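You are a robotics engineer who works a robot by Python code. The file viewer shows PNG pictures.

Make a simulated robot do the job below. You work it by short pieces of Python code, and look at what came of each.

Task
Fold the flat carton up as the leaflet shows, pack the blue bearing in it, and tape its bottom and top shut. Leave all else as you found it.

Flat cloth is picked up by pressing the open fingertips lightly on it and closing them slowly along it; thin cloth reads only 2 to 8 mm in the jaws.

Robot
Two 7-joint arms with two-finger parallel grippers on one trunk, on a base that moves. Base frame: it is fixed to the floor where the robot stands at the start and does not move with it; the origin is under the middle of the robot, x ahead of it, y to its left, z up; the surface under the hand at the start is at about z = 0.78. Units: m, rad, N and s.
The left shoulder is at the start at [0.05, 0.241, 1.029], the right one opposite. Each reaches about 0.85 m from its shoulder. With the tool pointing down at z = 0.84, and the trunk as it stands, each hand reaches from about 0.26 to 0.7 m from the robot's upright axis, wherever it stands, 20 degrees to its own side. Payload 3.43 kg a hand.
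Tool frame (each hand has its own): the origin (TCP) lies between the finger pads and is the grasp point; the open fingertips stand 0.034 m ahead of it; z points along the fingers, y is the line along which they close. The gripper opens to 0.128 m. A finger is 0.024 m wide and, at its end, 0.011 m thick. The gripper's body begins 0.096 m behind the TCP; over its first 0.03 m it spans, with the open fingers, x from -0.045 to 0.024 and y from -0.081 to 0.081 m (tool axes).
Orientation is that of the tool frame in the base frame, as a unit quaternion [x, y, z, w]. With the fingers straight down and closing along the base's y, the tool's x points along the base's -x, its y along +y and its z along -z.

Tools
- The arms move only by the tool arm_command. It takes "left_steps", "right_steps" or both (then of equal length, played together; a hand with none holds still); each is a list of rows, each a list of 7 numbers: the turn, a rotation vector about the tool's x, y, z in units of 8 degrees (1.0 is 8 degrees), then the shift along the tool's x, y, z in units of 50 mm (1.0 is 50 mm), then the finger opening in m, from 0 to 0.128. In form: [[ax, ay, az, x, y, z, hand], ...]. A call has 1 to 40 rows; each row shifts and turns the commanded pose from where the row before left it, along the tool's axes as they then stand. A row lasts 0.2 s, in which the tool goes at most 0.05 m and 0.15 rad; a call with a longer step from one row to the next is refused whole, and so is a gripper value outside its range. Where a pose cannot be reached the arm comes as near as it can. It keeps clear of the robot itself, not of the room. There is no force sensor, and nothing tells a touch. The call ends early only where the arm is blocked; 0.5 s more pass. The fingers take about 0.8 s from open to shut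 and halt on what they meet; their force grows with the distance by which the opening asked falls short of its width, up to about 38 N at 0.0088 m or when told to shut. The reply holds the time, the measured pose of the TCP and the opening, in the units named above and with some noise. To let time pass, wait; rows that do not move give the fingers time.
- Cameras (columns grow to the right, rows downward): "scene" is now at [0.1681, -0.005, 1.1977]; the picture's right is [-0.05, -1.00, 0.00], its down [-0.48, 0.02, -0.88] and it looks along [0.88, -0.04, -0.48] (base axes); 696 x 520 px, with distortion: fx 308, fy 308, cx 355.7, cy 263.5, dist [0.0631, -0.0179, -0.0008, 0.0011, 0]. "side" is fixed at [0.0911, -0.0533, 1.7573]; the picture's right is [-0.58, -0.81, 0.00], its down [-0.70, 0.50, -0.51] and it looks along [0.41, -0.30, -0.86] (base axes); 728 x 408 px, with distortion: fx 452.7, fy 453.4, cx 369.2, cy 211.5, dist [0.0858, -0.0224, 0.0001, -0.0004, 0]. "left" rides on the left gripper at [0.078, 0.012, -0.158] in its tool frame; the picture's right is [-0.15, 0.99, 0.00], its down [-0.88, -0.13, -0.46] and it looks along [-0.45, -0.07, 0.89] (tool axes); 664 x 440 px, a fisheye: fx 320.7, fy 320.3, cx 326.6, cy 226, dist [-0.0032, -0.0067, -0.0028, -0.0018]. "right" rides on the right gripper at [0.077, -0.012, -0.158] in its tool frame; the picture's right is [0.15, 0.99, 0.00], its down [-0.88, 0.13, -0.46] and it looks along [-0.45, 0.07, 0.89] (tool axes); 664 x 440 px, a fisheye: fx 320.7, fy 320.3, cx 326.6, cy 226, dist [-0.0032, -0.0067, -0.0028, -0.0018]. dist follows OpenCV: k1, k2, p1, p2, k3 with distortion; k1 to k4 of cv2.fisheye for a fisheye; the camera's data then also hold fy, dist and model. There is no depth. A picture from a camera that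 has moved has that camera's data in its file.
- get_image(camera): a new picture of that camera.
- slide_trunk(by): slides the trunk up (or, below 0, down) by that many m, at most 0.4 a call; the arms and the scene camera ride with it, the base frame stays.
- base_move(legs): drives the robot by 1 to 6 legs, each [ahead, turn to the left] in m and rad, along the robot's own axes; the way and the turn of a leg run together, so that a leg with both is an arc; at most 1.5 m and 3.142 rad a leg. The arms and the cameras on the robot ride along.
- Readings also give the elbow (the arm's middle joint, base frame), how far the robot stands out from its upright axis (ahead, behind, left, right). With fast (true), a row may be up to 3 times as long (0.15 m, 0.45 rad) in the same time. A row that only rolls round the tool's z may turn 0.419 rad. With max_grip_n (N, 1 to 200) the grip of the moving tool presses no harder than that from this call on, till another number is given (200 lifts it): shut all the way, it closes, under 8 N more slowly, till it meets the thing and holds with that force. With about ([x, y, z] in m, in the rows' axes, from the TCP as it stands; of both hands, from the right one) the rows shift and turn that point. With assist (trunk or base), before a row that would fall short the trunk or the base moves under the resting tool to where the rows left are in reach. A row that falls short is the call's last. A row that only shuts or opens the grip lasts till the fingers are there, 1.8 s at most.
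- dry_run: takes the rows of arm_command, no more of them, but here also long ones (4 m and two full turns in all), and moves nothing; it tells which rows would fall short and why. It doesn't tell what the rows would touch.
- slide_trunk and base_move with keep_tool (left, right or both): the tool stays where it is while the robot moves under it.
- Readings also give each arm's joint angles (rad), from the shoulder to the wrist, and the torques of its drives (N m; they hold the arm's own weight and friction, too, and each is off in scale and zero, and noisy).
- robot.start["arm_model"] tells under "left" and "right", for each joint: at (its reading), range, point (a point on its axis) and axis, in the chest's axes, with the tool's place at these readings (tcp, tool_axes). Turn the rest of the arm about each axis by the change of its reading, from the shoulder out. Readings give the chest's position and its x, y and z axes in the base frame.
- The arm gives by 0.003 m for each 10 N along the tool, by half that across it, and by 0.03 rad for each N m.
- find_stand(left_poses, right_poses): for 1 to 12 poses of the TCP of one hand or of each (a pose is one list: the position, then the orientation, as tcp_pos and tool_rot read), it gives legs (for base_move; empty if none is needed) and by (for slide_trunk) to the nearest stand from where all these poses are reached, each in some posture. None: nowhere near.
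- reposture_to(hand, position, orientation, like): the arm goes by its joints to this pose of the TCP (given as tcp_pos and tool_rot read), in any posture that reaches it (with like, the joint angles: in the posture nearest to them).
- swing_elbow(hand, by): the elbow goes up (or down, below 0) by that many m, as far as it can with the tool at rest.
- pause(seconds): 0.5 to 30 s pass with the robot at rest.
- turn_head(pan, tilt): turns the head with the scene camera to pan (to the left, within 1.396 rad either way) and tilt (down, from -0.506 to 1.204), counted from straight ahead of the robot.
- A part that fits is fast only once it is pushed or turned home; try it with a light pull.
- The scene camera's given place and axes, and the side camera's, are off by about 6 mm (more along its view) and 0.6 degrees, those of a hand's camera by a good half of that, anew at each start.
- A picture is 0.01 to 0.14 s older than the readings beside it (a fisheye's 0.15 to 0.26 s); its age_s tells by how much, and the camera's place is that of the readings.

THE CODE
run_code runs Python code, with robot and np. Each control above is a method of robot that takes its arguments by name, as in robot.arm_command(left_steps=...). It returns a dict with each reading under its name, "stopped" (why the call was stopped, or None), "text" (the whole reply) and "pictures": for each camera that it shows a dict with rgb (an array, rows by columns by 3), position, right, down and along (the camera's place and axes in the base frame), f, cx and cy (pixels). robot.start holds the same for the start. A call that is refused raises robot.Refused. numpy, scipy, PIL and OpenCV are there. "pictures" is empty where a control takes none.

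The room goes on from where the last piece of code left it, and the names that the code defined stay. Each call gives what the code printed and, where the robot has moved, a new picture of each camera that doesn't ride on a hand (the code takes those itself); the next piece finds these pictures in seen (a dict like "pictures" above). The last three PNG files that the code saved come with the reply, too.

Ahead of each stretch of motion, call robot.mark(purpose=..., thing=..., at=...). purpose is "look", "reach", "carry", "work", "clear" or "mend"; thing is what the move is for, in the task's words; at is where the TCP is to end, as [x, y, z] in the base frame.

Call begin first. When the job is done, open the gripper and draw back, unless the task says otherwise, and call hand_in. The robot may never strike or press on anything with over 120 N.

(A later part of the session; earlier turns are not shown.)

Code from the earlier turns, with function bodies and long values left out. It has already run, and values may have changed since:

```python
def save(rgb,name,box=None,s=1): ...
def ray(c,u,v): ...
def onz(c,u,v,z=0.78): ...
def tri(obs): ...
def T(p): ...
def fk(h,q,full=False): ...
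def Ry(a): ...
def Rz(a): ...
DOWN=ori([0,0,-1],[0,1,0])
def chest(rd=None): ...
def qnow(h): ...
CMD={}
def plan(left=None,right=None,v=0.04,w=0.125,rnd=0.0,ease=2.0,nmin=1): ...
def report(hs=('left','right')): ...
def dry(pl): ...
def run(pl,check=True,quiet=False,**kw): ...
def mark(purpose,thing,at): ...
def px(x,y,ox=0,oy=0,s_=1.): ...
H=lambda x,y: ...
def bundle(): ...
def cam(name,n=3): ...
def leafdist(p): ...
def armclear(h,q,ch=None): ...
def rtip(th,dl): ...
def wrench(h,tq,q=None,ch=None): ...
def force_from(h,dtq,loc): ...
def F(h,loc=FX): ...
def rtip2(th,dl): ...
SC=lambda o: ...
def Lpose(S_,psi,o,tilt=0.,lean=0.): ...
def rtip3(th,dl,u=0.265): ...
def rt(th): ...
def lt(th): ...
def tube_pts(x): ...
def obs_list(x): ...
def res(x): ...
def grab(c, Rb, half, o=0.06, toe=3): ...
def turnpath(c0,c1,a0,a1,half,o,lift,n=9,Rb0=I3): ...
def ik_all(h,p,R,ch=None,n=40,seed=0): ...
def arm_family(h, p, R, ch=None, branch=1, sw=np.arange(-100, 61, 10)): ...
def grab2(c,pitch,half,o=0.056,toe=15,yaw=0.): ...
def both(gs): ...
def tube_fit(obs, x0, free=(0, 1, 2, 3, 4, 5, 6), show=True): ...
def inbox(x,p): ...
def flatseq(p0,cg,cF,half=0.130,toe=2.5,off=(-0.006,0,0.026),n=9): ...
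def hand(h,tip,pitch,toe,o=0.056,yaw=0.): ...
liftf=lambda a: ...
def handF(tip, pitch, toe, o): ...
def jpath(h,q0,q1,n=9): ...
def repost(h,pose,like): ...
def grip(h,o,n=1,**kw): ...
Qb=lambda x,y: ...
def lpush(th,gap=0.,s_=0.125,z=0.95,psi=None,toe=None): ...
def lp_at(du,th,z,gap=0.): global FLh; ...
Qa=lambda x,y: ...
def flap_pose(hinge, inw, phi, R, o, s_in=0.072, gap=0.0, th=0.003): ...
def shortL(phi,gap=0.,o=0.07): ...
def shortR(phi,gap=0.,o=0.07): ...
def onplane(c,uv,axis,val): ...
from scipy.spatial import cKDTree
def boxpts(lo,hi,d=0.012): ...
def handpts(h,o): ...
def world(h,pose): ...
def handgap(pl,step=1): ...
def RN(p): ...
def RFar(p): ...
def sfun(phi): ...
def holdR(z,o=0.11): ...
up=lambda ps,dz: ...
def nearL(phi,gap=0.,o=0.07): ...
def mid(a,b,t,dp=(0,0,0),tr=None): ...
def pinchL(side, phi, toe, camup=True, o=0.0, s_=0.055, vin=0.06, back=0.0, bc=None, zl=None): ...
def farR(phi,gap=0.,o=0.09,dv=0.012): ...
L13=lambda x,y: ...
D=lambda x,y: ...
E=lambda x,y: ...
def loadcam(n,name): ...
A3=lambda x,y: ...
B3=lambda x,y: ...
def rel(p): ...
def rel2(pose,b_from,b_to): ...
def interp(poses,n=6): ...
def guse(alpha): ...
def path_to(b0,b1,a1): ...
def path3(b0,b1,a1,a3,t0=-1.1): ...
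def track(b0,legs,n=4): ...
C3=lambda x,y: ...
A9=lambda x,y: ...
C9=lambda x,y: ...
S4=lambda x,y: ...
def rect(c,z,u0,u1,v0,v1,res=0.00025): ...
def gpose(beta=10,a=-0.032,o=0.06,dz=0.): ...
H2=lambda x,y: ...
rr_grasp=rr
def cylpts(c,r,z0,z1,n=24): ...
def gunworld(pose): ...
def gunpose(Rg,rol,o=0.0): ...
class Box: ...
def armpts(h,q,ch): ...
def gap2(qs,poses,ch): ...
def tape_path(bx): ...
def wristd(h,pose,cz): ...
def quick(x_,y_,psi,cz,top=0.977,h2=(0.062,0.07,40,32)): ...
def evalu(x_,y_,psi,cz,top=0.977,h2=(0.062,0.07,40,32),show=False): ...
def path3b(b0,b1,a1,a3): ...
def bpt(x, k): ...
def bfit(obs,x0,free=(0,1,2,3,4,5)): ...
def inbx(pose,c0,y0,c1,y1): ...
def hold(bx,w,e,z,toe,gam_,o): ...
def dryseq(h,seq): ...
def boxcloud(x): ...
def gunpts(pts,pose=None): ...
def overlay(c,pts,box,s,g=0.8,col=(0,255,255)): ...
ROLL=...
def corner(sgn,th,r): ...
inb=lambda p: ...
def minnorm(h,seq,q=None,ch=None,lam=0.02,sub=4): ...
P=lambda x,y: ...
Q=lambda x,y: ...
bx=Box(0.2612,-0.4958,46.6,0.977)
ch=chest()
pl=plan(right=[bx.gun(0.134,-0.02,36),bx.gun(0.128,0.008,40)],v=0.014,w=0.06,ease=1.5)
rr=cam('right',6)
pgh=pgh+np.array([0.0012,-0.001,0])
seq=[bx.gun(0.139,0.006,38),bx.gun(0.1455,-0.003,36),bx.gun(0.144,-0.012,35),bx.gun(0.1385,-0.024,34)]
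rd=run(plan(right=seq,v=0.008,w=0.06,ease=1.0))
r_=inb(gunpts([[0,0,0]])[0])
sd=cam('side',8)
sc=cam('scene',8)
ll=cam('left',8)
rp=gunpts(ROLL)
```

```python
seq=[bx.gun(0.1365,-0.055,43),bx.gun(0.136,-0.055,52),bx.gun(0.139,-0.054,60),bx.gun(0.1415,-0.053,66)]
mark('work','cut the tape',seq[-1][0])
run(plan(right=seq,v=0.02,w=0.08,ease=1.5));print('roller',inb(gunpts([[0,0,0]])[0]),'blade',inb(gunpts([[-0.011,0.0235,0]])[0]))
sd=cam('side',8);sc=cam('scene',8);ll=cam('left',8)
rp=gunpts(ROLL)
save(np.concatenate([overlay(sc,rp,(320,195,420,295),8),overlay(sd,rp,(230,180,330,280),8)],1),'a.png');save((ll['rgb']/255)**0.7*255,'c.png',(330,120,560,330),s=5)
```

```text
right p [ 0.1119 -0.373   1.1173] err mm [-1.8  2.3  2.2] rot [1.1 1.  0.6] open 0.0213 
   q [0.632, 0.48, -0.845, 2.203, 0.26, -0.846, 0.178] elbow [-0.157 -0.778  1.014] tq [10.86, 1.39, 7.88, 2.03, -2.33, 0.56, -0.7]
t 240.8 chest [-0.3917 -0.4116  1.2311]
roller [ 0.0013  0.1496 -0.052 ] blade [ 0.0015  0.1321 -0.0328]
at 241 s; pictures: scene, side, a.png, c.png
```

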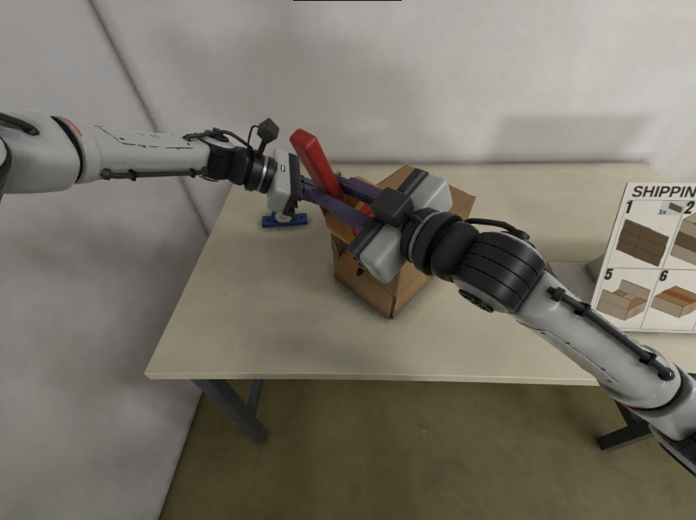

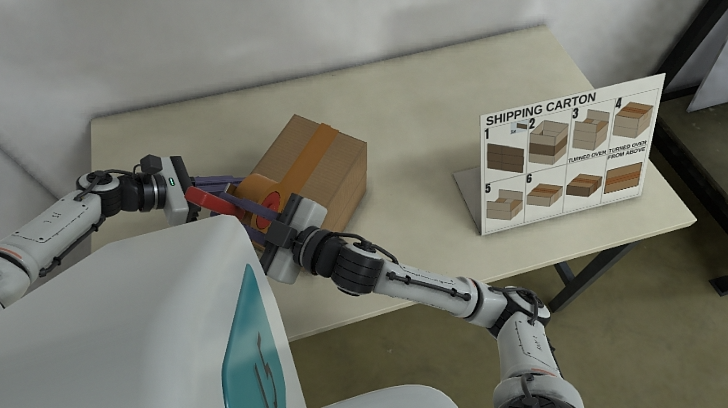

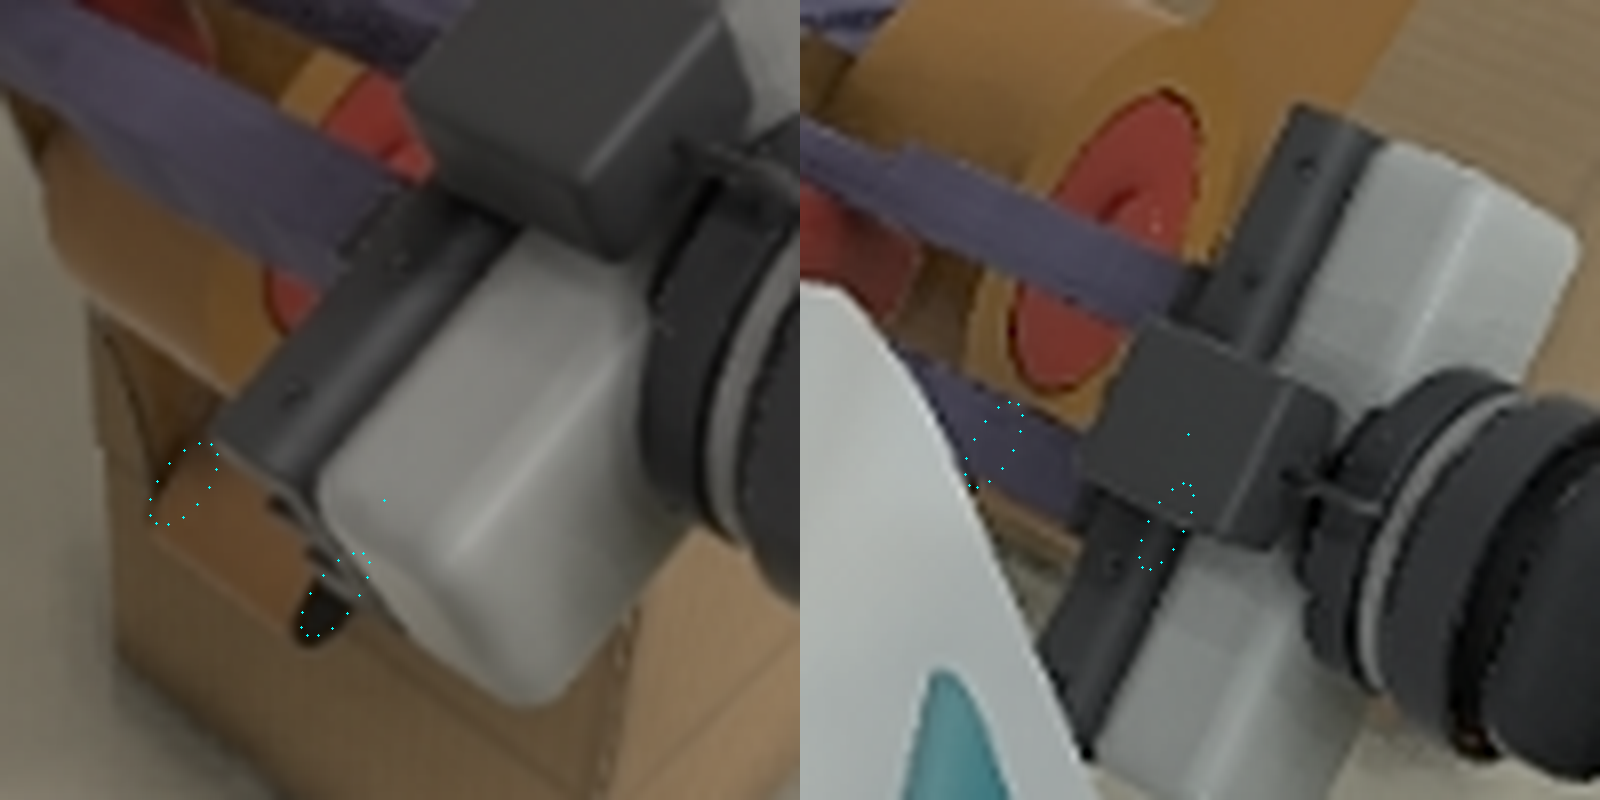

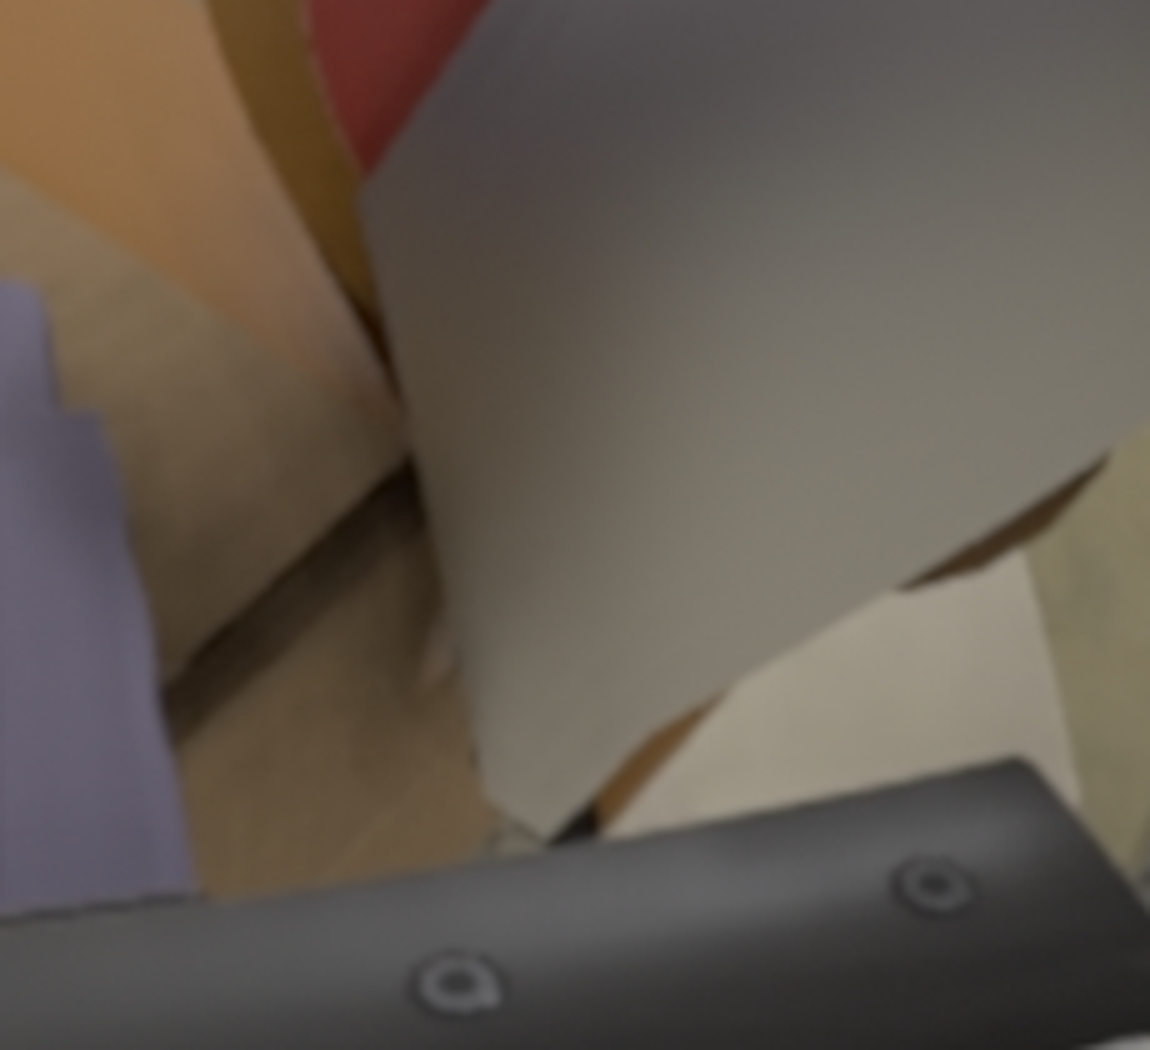

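```python
seq=[bx.gun(0.158,-0.052,62),bx.gun(0.178,-0.05,52)]
mark('clear','tape gun',seq[-1][0])
run(plan(right=seq,v=0.015,w=0.08,ease=1.5));print('roller',inb(gunpts([[0,0,0]])[0]))
sd=cam('side',8);sc=cam('scene',8);ll=cam('left',8)
rp=gunpts(ROLL)
save(np.concatenate([overlay(sc,rp,(310,205,410,305),8),overlay(sd,rp,(230,180,330,280),8)],1),'a.png');save((ll['rgb']/255)**0.7*255,'c.png',(330,120,560,330),s=5)
```

```text
right p [ 0.0542 -0.319   1.1005] err mm [-0.4  0.4 -0.2] rot [0.2 0.1 0.1] open 0.0213 
   q [0.56, 0.307, -1.047, 2.264, -0.141, -1.018, 0.072] elbow [-0.167 -0.728  0.98 ] tq [10.73, -4.61, 5.21, 5.29, -1.39, 1.51, -0.31]
t 243.2 chest [-0.3911 -0.4119  1.2311]
roller [ 0.0004  0.1794 -0.0505]
at 243 s; pictures: scene, side, a.png, c.png
```

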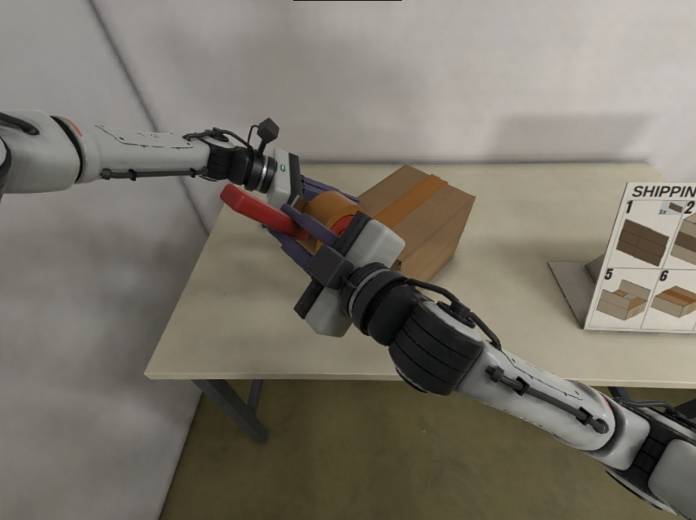

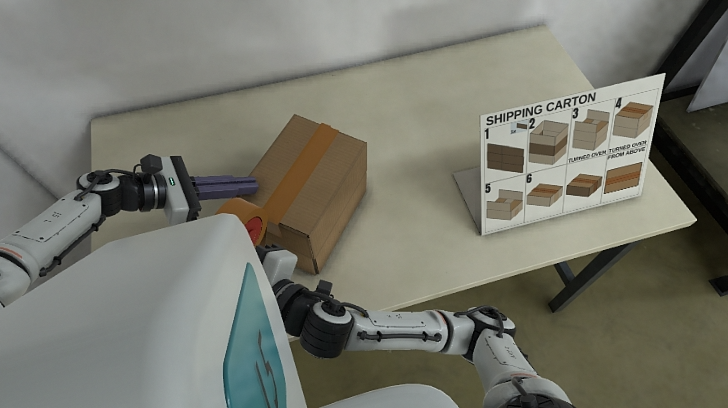

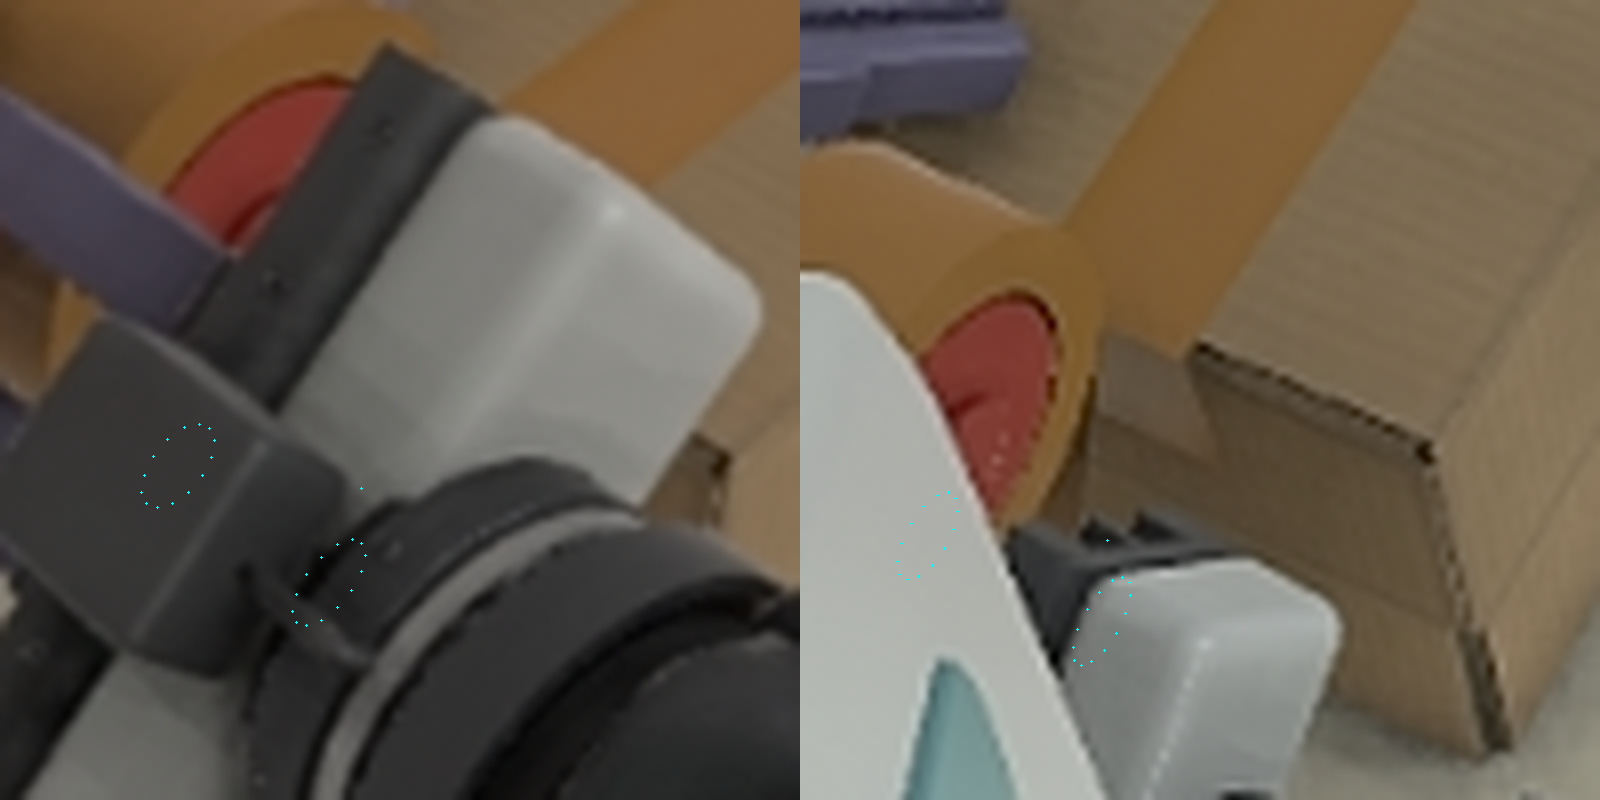

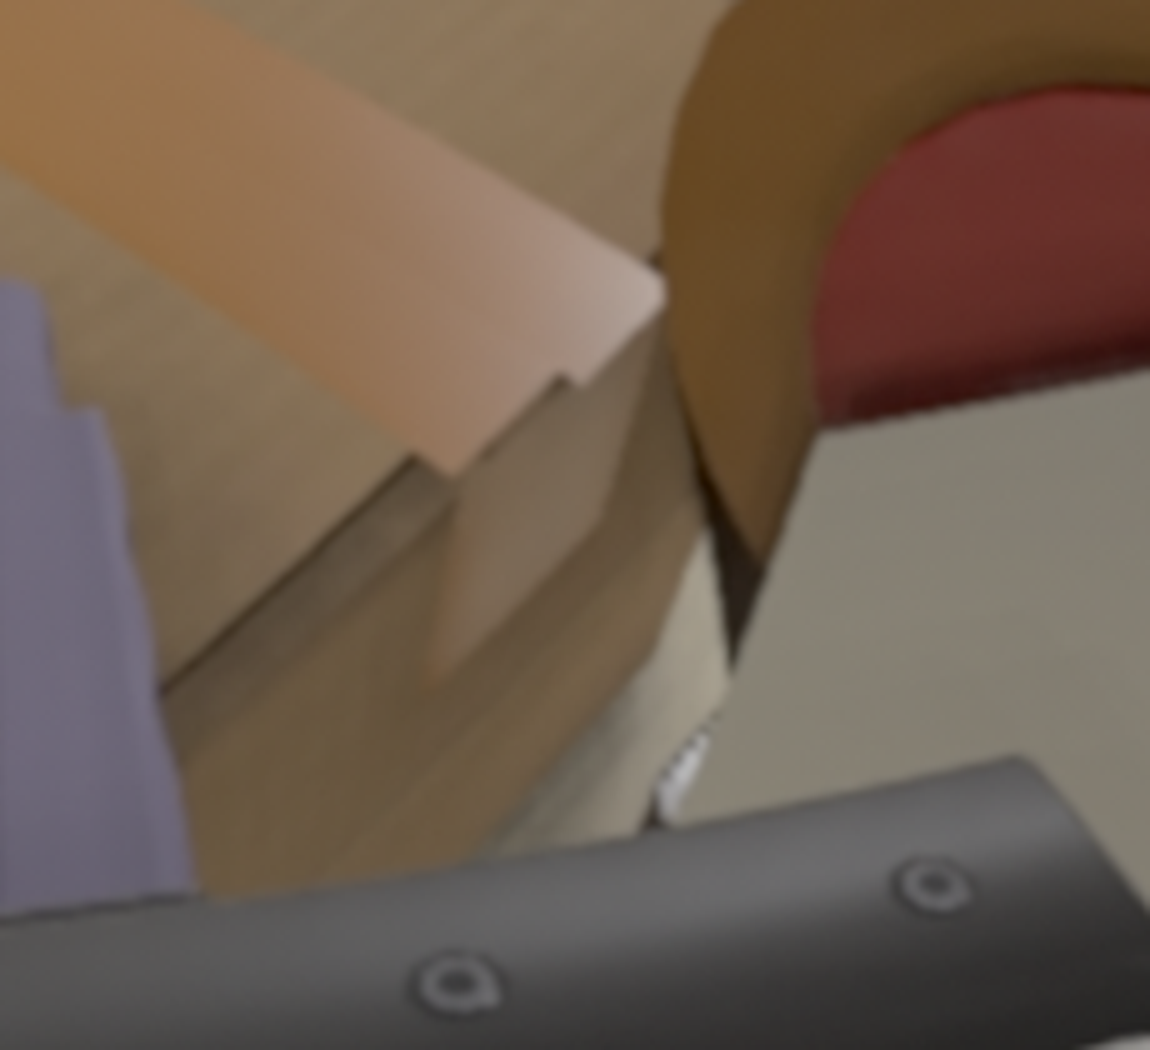

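```python
def onbox(c,uv,axis,val):
    o=inb(T(np.array(c['position'])));d=inb(T(np.array(c['position'])+ray(c,*uv)))-o;return o+d*(val-o[axis])/d[axis]
L5=lambda x,y:px(x,y,330,120,5);S8=lambda x,y:px(x-800,y,230,180,8)
print([np.round(inb(T(tri([(ll,*L5(*a_)),(sd,*S8(*b_))])[0])),4) for a_,b_ in(((600,525),(1224,472)),((668,298),(1185,360)))])
print([np.round(onbox(ll,L5(*k),1,0.1305),4) for k in((430,692),(600,525),(452,478))])
ll=cam('left',20);save((ll['rgb']/255)**0.6*255,'a.png',(440,240,500,300),s=14)
```

```text
[array([-0.0255,  0.1263, -0.0615]), array([-0.0249,  0.1259, -0.0033])]
[array([ 0.0267,  0.1305, -0.0451]), array([-0.015 ,  0.1305, -0.0458]), array([0.0323, 0.1305, 0.0145])]
at 243 s; pictures: a.png
```

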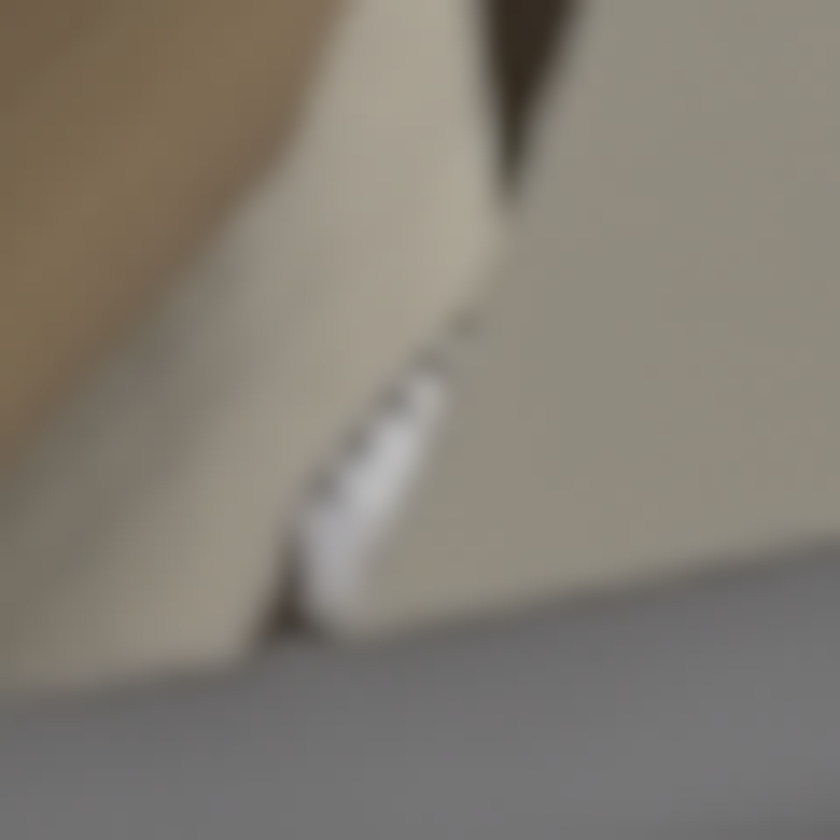

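```python
print('leaflet foot',T(onz(sd,453,172,0.783)),T(onz(sd,481,235,0.783)))
def layR(yaw): return Rz(yaw)@Ry(-10)@Rz(180)@DOWN
GP=np.array([0.225,-0.765,0.8235]);lay=(GP,layR(-5),0.0)
def solidbox(bx_,z0=0.781): return boxpts([-0.0925,-0.13,z0-bx_.c[2]],[0.0925,0.13,0.002],0.01)@bx_.R.T+bx_.c
BOXT=cKDTree(solidbox(bx))
print('gun-box gap when laid',BOXT.query(gunworld(lay))[0].min(),'gun v range',gunworld(lay)[:,1].min(),gunworld(lay)[:,1].max())
p1=bx.gun(0.172,0.05,52);q1=minnorm('right',[CMD['right'],p1],sub=8)[-1][0]
p3=up(lay,0.2)
for s_,q,e,m in arm_family('right',p3[0],p3[1],branch=1,sw=np.array([-30,-15,0,15])): print(s_,np.round(q,2),np.round(e,3),round(m,2),round(armclear('right',q),3))
for s_,q,e,m in arm_family('right',lay[0],lay[1],branch=1,sw=np.array([-30,-15,0,15])): print(s_,np.round(q,2),np.round(e,3),round(m,2),round(armclear('right',q),3))
print(np.round(q1,2))
```

```text
leaflet foot [ 0.2942 -0.886   0.783 ] [ 0.1015 -0.8817  0.783 ]
gun-box gap when laid 0.04371969489476541 gun v range -0.8270274377004861 -0.6933439991811561
15 [ 1.82  0.77 -1.94  1.16 -1.4   1.31  0.46] [-0.102 -0.849  1.283] 0.62 0.249
0 [ 1.63  0.79 -1.59  1.16 -1.62  1.45  0.47] [-0.101 -0.855  1.244] 0.55 0.249
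-15 [ 1.43  0.77 -1.23  1.16 -1.84  1.6   0.45] [-0.099 -0.85   1.205] 0.41 0.249
-30 [ 1.26  0.7  -0.89  1.16 -2.06  1.73  0.4 ] [-0.094 -0.836  1.169] 0.27 0.247
15 [ 1.35  0.67 -1.81  0.96 -1.57  1.01  0.43] [-0.086 -0.826  1.172] 0.76 0.133
0 [ 1.2   0.68 -1.48  0.96 -1.8   1.13  0.41] [-0.096 -0.828  1.142] 0.88 0.133
-15 [ 1.06  0.65 -1.16  0.96 -2.01  1.25  0.37] [-0.105 -0.822  1.112] 0.76 0.133
-30 [ 0.93  0.59 -0.85  0.96 -2.23  1.35  0.3 ] [-0.112 -0.808  1.084] 0.64 0.133
[ 0.81  0.2  -0.92  2.32  0.12 -1.29  0.01]
at 243 s; pictures: none, as the robot has not moved
```

```python
def fkpose(h,q,o,ch=None):
    c,C=ch or chest();p,R=fk(h,q);return (c+C@p,C@R,o)
def jposes(h,q0,q1,n,o,ch=None,start=None,end=None):
    out=[fkpose(h,q0+(q1-q0)*t,o,ch) for t in np.linspace(0,1,n+1)];return out[1:]
def leafgap(pts): return min(leafdist(p) for p in pts[pts[:,1]<-0.7][::2]) if (pts[:,1]<-0.7).any() else 1.
p3=up(lay,0.14);p3=(p3[0]+[0.0,-0.0,0],p3[1],0.)
q3=arm_family('right',p3[0],p3[1],branch=1,sw=np.array([-12,0,15]))[-1][1];print(np.round(q3,2))
qm=0.5*(q1+q3)+np.array([0.12,0.18,0,0.12,0,0,0])
seqR=[p1]+jposes('right',q1,qm,4,0.)+jposes('right',qm,q3,4,0.)[:-1]+[p3,up(lay,0.03),up(lay,-0.0005)]
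l0=CMD['left'];lpark=(l0[0]+[-0.03,0.10,0.075],l0[1],0.09)
seqL=[(l0[0]+[0,0.03,0.05],l0[1],0.03),lpark]
pl=plan(right=seqR,left=seqL,v=[0.04]*10+[0.012],w=0.13,rnd=0.4)
sim=minnorm('right',[CMD['right']]+pl['right'],sub=3)[2::3];simL=minnorm('left',[CMD['left']]+pl['left'],sub=2)[1::2]
for i in range(0,len(sim),2):
    p=pl['right'][i];pts=np.concatenate([gunworld(p),world('right',(p[0],p[1],0.022))])
    print(i,np.round(sim[i][0],2),np.round(p[0],2),'box',round(float(BOXT.query(pts)[0].min()),3),'leaf',round(leafgap(pts),3),round(armclear('right',sim[i][0]),3),'minz',pts[:,2].min().round(3),gap2({'left':simL[i][0],'right':sim[i][0]},{'left':pl['left'][i],'right':p},chest())[[0,1,4]])
print(dry(pl))
```

```text
[ 1.33  0.77 -1.26  1.15 -1.86  1.47  0.46]
0 [ 0.6   0.3  -1.03  2.28 -0.1  -1.06  0.06] [ 0.06 -0.32  1.12] box 0.029 leaf 1.0 0.36 minz 0.931 [0.031 0.086 0.199]
2 [ 0.78  0.22 -0.94  2.32  0.09 -1.26  0.02] [ 0.06 -0.32  1.19] box 0.044 leaf 1.0 0.351 minz 1.003 [0.047 0.109 0.203]
4 [ 0.83  0.25 -0.91  2.27 -0.01 -1.1  -0.02] [ 0.09 -0.33  1.24] box 0.089 leaf 1.0 0.345 minz 1.068 [0.034 0.157 0.224]
6 [ 0.85  0.3  -0.9   2.18 -0.14 -0.85 -0.06] [ 0.11 -0.34  1.28] box 0.155 leaf 1.0 0.339 minz 1.134 [0.111 0.194 0.254]
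8 [ 0.88  0.35 -0.89  2.11 -0.24 -0.6  -0.1 ] [ 0.12 -0.35  1.31] box 0.211 leaf 1.0 0.334 minz 1.156 [0.127 0.204 0.283]
10 [ 0.95  0.44 -0.91  2.03 -0.28 -0.37 -0.16] [ 0.12 -0.35  1.32] box 0.203 leaf 1.0 0.331 minz 1.154 [0.134 0.201 0.314]
12 [ 1.04  0.54 -0.96  1.96 -0.31 -0.16 -0.22] [ 0.13 -0.35  1.32] box 0.206 leaf 1.0 0.333 minz 1.158 [0.133 0.199 0.344]
14 [ 1.19  0.66 -1.1   1.89 -0.32  0.   -0.26] [ 0.14 -0.36  1.3 ] box 0.191 leaf 1.0 0.344 minz 1.167 [0.129 0.204 0.37 ]
16 [ 1.36  0.74 -1.32  1.79 -0.35  0.15 -0.25] [ 0.16 -0.38  1.25] box 0.167 leaf 1.0 0.343 minz 1.146 [0.131 0.22  0.414]
18 [ 1.54  0.76 -1.57  1.68 -0.43  0.27 -0.21] [ 0.19 -0.4   1.19] box 0.133 leaf 1.0 0.333 minz 1.112 [0.093 0.227 0.442]
20 [ 1.71  0.76 -1.82  1.59 -0.53  0.37 -0.11] [ 0.21 -0.44  1.13] box 0.085 leaf 0.262 0.316 minz 1.064 [0.098 0.251 0.466]
22 [ 1.83  0.72 -2.03  1.49 -0.63  0.46 -0.01] [ 0.23 -0.49  1.08] box 0.032 leaf 0.245 0.294 minz 1.011 [0.124 0.297 0.488]
24 [ 1.92  0.69 -2.22  1.42 -0.72  0.56  0.1 ] [ 0.24 -0.55  1.04] box 0.007 leaf 0.192 0.269 minz 0.976 [0.164 0.372 0.505]
26 [ 1.97  0.64 -2.37  1.33 -0.79  0.67  0.18] [ 0.25 -0.62  1.  ] box 0.002 leaf 0.145 0.246 minz 0.948 [0.238 0.458 0.539]
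28 [ 2.02  0.61 -2.52  1.26 -0.85  0.79  0.28] [ 0.24 -0.7   0.98] box 0.005 leaf 0.092 0.226 minz 0.939 [0.315 0.521 9.   ]
30 [ 1.97  0.58 -2.57  1.15 -0.94  0.91  0.37] [ 0.23 -0.76  0.95] box 0.04 leaf 0.047 0.198 minz 0.911 [0.357 0.564 9.   ]
32 [ 1.79  0.55 -2.56  1.07 -0.95  0.8   0.35] [ 0.22 -0.76  0.88] box 0.044 leaf 0.035 0.15 minz 0.837 [0.367 0.581 9.   ]
34 [ 1.68  0.53 -2.54  0.99 -0.94  0.75  0.32] [ 0.22 -0.76  0.84] box 0.044 leaf 0.037 0.136 minz 0.795 [0.373 0.592 9.   ]
36 [ 1.63  0.51 -2.53  0.96 -0.94  0.73  0.31] [ 0.22 -0.76  0.82] box 0.044 leaf 0.038 0.133 minz 0.78 [0.376 0.597 9.   ]
every row is in reach
at 243 s; pictures: scene, side
```

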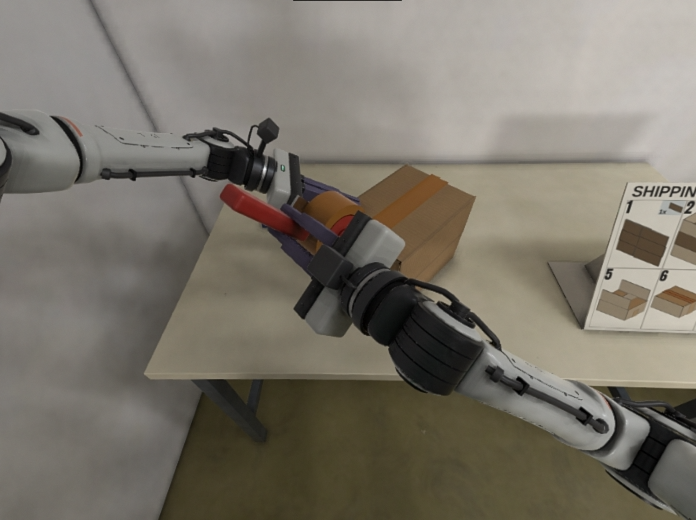

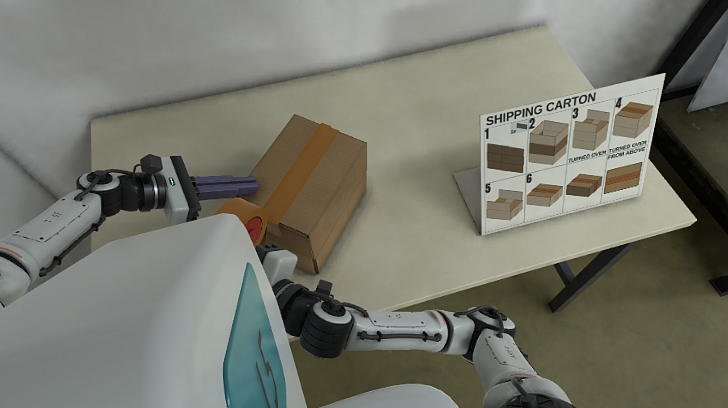

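```python
p3=up(lay,0.23);p3=(p3[0]+[0.0,0.025,0],p3[1],0.)
q3=arm_family('right',p3[0],p3[1],branch=1,sw=np.array([-5,0,15]))[-1][1];print(np.round(q3,2))
p1=bx.gun(0.172,0.03,52);q1=minnorm('right',[CMD['right'],p1],sub=8)[-1][0]
qm=0.5*(q1+q3)+np.array([0.0,0.16,0,0.12,-0.25,0,0.2])
seqR=[p1]+jposes('right',q1,qm,4,0.)+jposes('right',qm,q3,4,0.)[:-1]+[p3,(lay[0]+[0,0.008,0.15],lay[1],0.),up(lay,0.025),up(lay,-0.0005)]
pl=plan(right=seqR,left=seqL,v=[0.042]*11+[0.012],w=0.135,rnd=0.4)
sim=minnorm('right',[CMD['right']]+pl['right'],sub=3)[2::3];simL=minnorm('left',[CMD['left']]+pl['left'],sub=2)[1::2]
for i in range(0,len(sim),2):
    p=pl['right'][i];pts=np.concatenate([gunworld(p),world('right',(p[0],p[1],0.022))])
    print(i,np.round(sim[i][0],2),np.round(p[0],2),'box',round(float(BOXT.query(pts)[0].min()),3),'leaf',round(leafgap(pts),3),round(armclear('right',sim[i][0]),3),'minz',pts[:,2].min().round(3),gap2({'left':simL[i][0],'right':sim[i][0]},{'left':pl['left'][i],'right':p},chest())[[0,1,4]])
print(dry(pl))
```

```text
[ 1.62  0.75 -1.48  1.17 -1.67  1.55  0.52]
0 [ 0.6   0.3  -1.03  2.28 -0.1  -1.06  0.06] [ 0.06 -0.32  1.12] box 0.028 leaf 1.0 0.36 minz 0.931 [0.032 0.087 0.199]
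2 [ 0.76  0.24 -0.95  2.31  0.04 -1.19  0.02] [ 0.06 -0.32  1.19] box 0.038 leaf 1.0 0.35 minz 1.004 [0.036 0.117 0.206]
4 [ 0.77  0.27 -0.94  2.24 -0.12 -0.94 -0.01] [ 0.09 -0.33  1.23] box 0.09 leaf 1.0 0.346 minz 1.069 [0.05  0.165 0.231]
6 [ 0.8   0.32 -0.93  2.16 -0.23 -0.68 -0.04] [ 0.1  -0.33  1.27] box 0.156 leaf 1.0 0.34 minz 1.135 [0.099 0.18  0.258]
8 [ 0.85  0.38 -0.94  2.08 -0.3  -0.41 -0.09] [ 0.1  -0.33  1.28] box 0.187 leaf 1.0 0.335 minz 1.127 [0.102 0.179 0.29 ]
10 [ 0.95  0.48 -1.01  2.   -0.31 -0.19 -0.14] [ 0.1  -0.32  1.28] box 0.173 leaf 1.0 0.331 minz 1.126 [0.095 0.172 0.322]
12 [ 1.13  0.61 -1.17  1.93 -0.3  -0.03 -0.18] [ 0.11 -0.33  1.25] box 0.162 leaf 1.0 0.339 minz 1.129 [0.087 0.177 0.351]
14 [ 1.34  0.69 -1.4   1.85 -0.33  0.11 -0.18] [ 0.12 -0.34  1.21] box 0.138 leaf 1.0 0.347 minz 1.111 [0.095 0.18  0.382]
16 [ 1.6   0.71 -1.69  1.75 -0.37  0.23 -0.11] [ 0.15 -0.36  1.16] box 0.109 leaf 1.0 0.348 minz 1.088 [0.069 0.188 0.416]
18 [ 1.81  0.68 -1.95  1.64 -0.46  0.35 -0.01] [ 0.18 -0.4   1.12] box 0.096 leaf 1.0 0.343 minz 1.058 [0.069 0.207 0.448]
20 [ 1.96  0.63 -2.17  1.53 -0.55  0.48  0.08] [ 0.21 -0.46  1.08] box 0.04 leaf 1.0 0.329 minz 1.019 [0.096 0.263 0.478]
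22 [ 2.08  0.58 -2.35  1.44 -0.62  0.62  0.18] [ 0.22 -0.54  1.06] box 0.032 leaf 0.27 0.313 minz 1.004 [0.144 0.349 0.501]
24 [ 2.14  0.53 -2.5   1.33 -0.69  0.78  0.25] [ 0.23 -0.62  1.05] box 0.026 leaf 0.175 0.299 minz 1.0 [0.229 0.441 0.528]
26 [ 2.18  0.53 -2.57  1.24 -0.8   0.97  0.34] [ 0.23 -0.7   1.05] box 0.039 leaf 0.134 0.294 minz 1.008 [0.318 0.505 9.   ]
28 [ 2.09  0.56 -2.57  1.18 -0.92  1.02  0.38] [ 0.23 -0.75  1.01] box 0.028 leaf 0.087 0.251 minz 0.972 [0.347 0.543 9.   ]
30 [ 1.92  0.57 -2.57  1.14 -0.96  0.88  0.37] [ 0.22 -0.76  0.93] box 0.038 leaf 0.042 0.184 minz 0.891 [0.356 0.565 9.   ]
32 [ 1.73  0.54 -2.55  1.03 -0.95  0.77  0.34] [ 0.22 -0.76  0.86] box 0.043 leaf 0.037 0.141 minz 0.813 [0.369 0.587 9.   ]
34 [ 1.65  0.52 -2.53  0.97 -0.94  0.74  0.32] [ 0.22 -0.76  0.83] box 0.044 leaf 0.038 0.134 minz 0.784 [0.375 0.596 9.   ]
every row is in reach
at 243 s; pictures: scene, side
```

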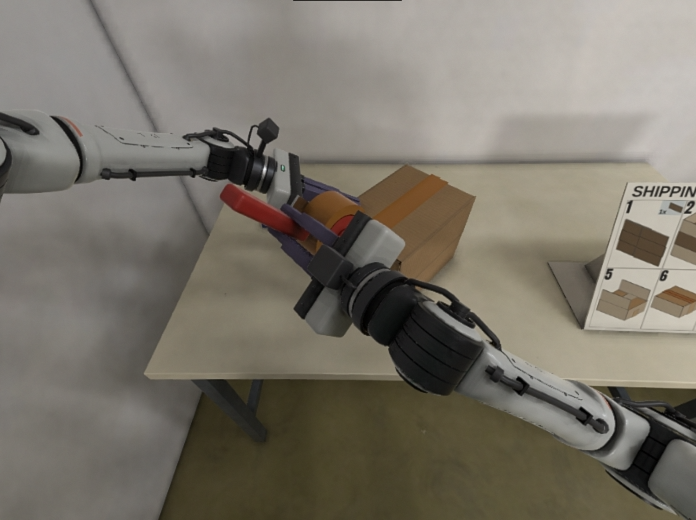

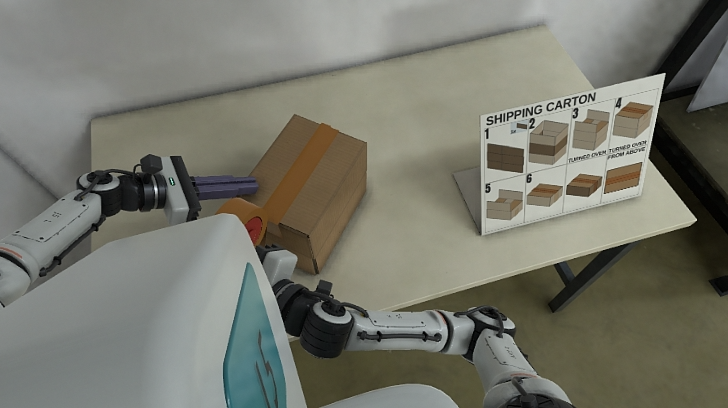

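```python
GP=np.array([0.225,-0.762,0.8235]);lay=(GP,layR(-5),0.0)
arc=jposes('right',q1,qm,4,0.)+jposes('right',qm,q3,4,0.)[:-1]+[p3]
arc=[up(p,dz) for p,dz in zip(arc,[0,0,0,0.005,0.015,0.025,0.025,0.015])]
seqR=[p1]+arc+[(lay[0]+[0,0.006,0.16],lay[1],0.),up(lay,0.02),up(lay,0.0)]
pl=plan(right=seqR,left=seqL,v=[0.042]*11+[0.01],w=0.135,rnd=0.4)
print(len(pl['right']),min(float(BOXT.query(np.concatenate([gunworld(p),world('right',(p[0],p[1],0.022))]))[0].min()) for p in pl['right']))
mark('carry','tape gun',lay[0])
run(pl)
sd=cam('side',8);sc=cam('scene',8);ll=cam('left',6);rr=cam('right',6)
save(np.concatenate([ll['rgb'],rr['rgb']],1),'a.png',s=1.3);save(sd['rgb'],'b.png',(200,70,520,300),s=4)
```

```text
36 0.028260092341132522
left p [ 0.2165 -0.2713  1.0689] err mm [-0.1  1.2  1.5] rot [-0.1  0.2  0.4] open 0.0901 
   q [1.82, 0.646, -2.217, 1.148, 0.003, 0.948, -1.642] elbow [-0.096  0.01   1.284] tq [15.09, -1.26, 5.49, -1.4, 0.85, 0.13, 0.07]
right p [ 0.2253 -0.7636  0.8238] err mm [ 0.3 -1.6  0.3] rot [-0.3  0.2 -0.1] open 0.0213 
   q [1.517, 0.62, -2.166, 0.969, -1.306, 0.881, 0.421] elbow [-0.07  -0.814  1.204] tq [17.69, 0.53, 5.99, -3.01, -0.18, -0.69, -0.03]
t 251.2 chest [-0.3897 -0.4127  1.2299]
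at 251 s; pictures: scene, side, a.png, b.png
```

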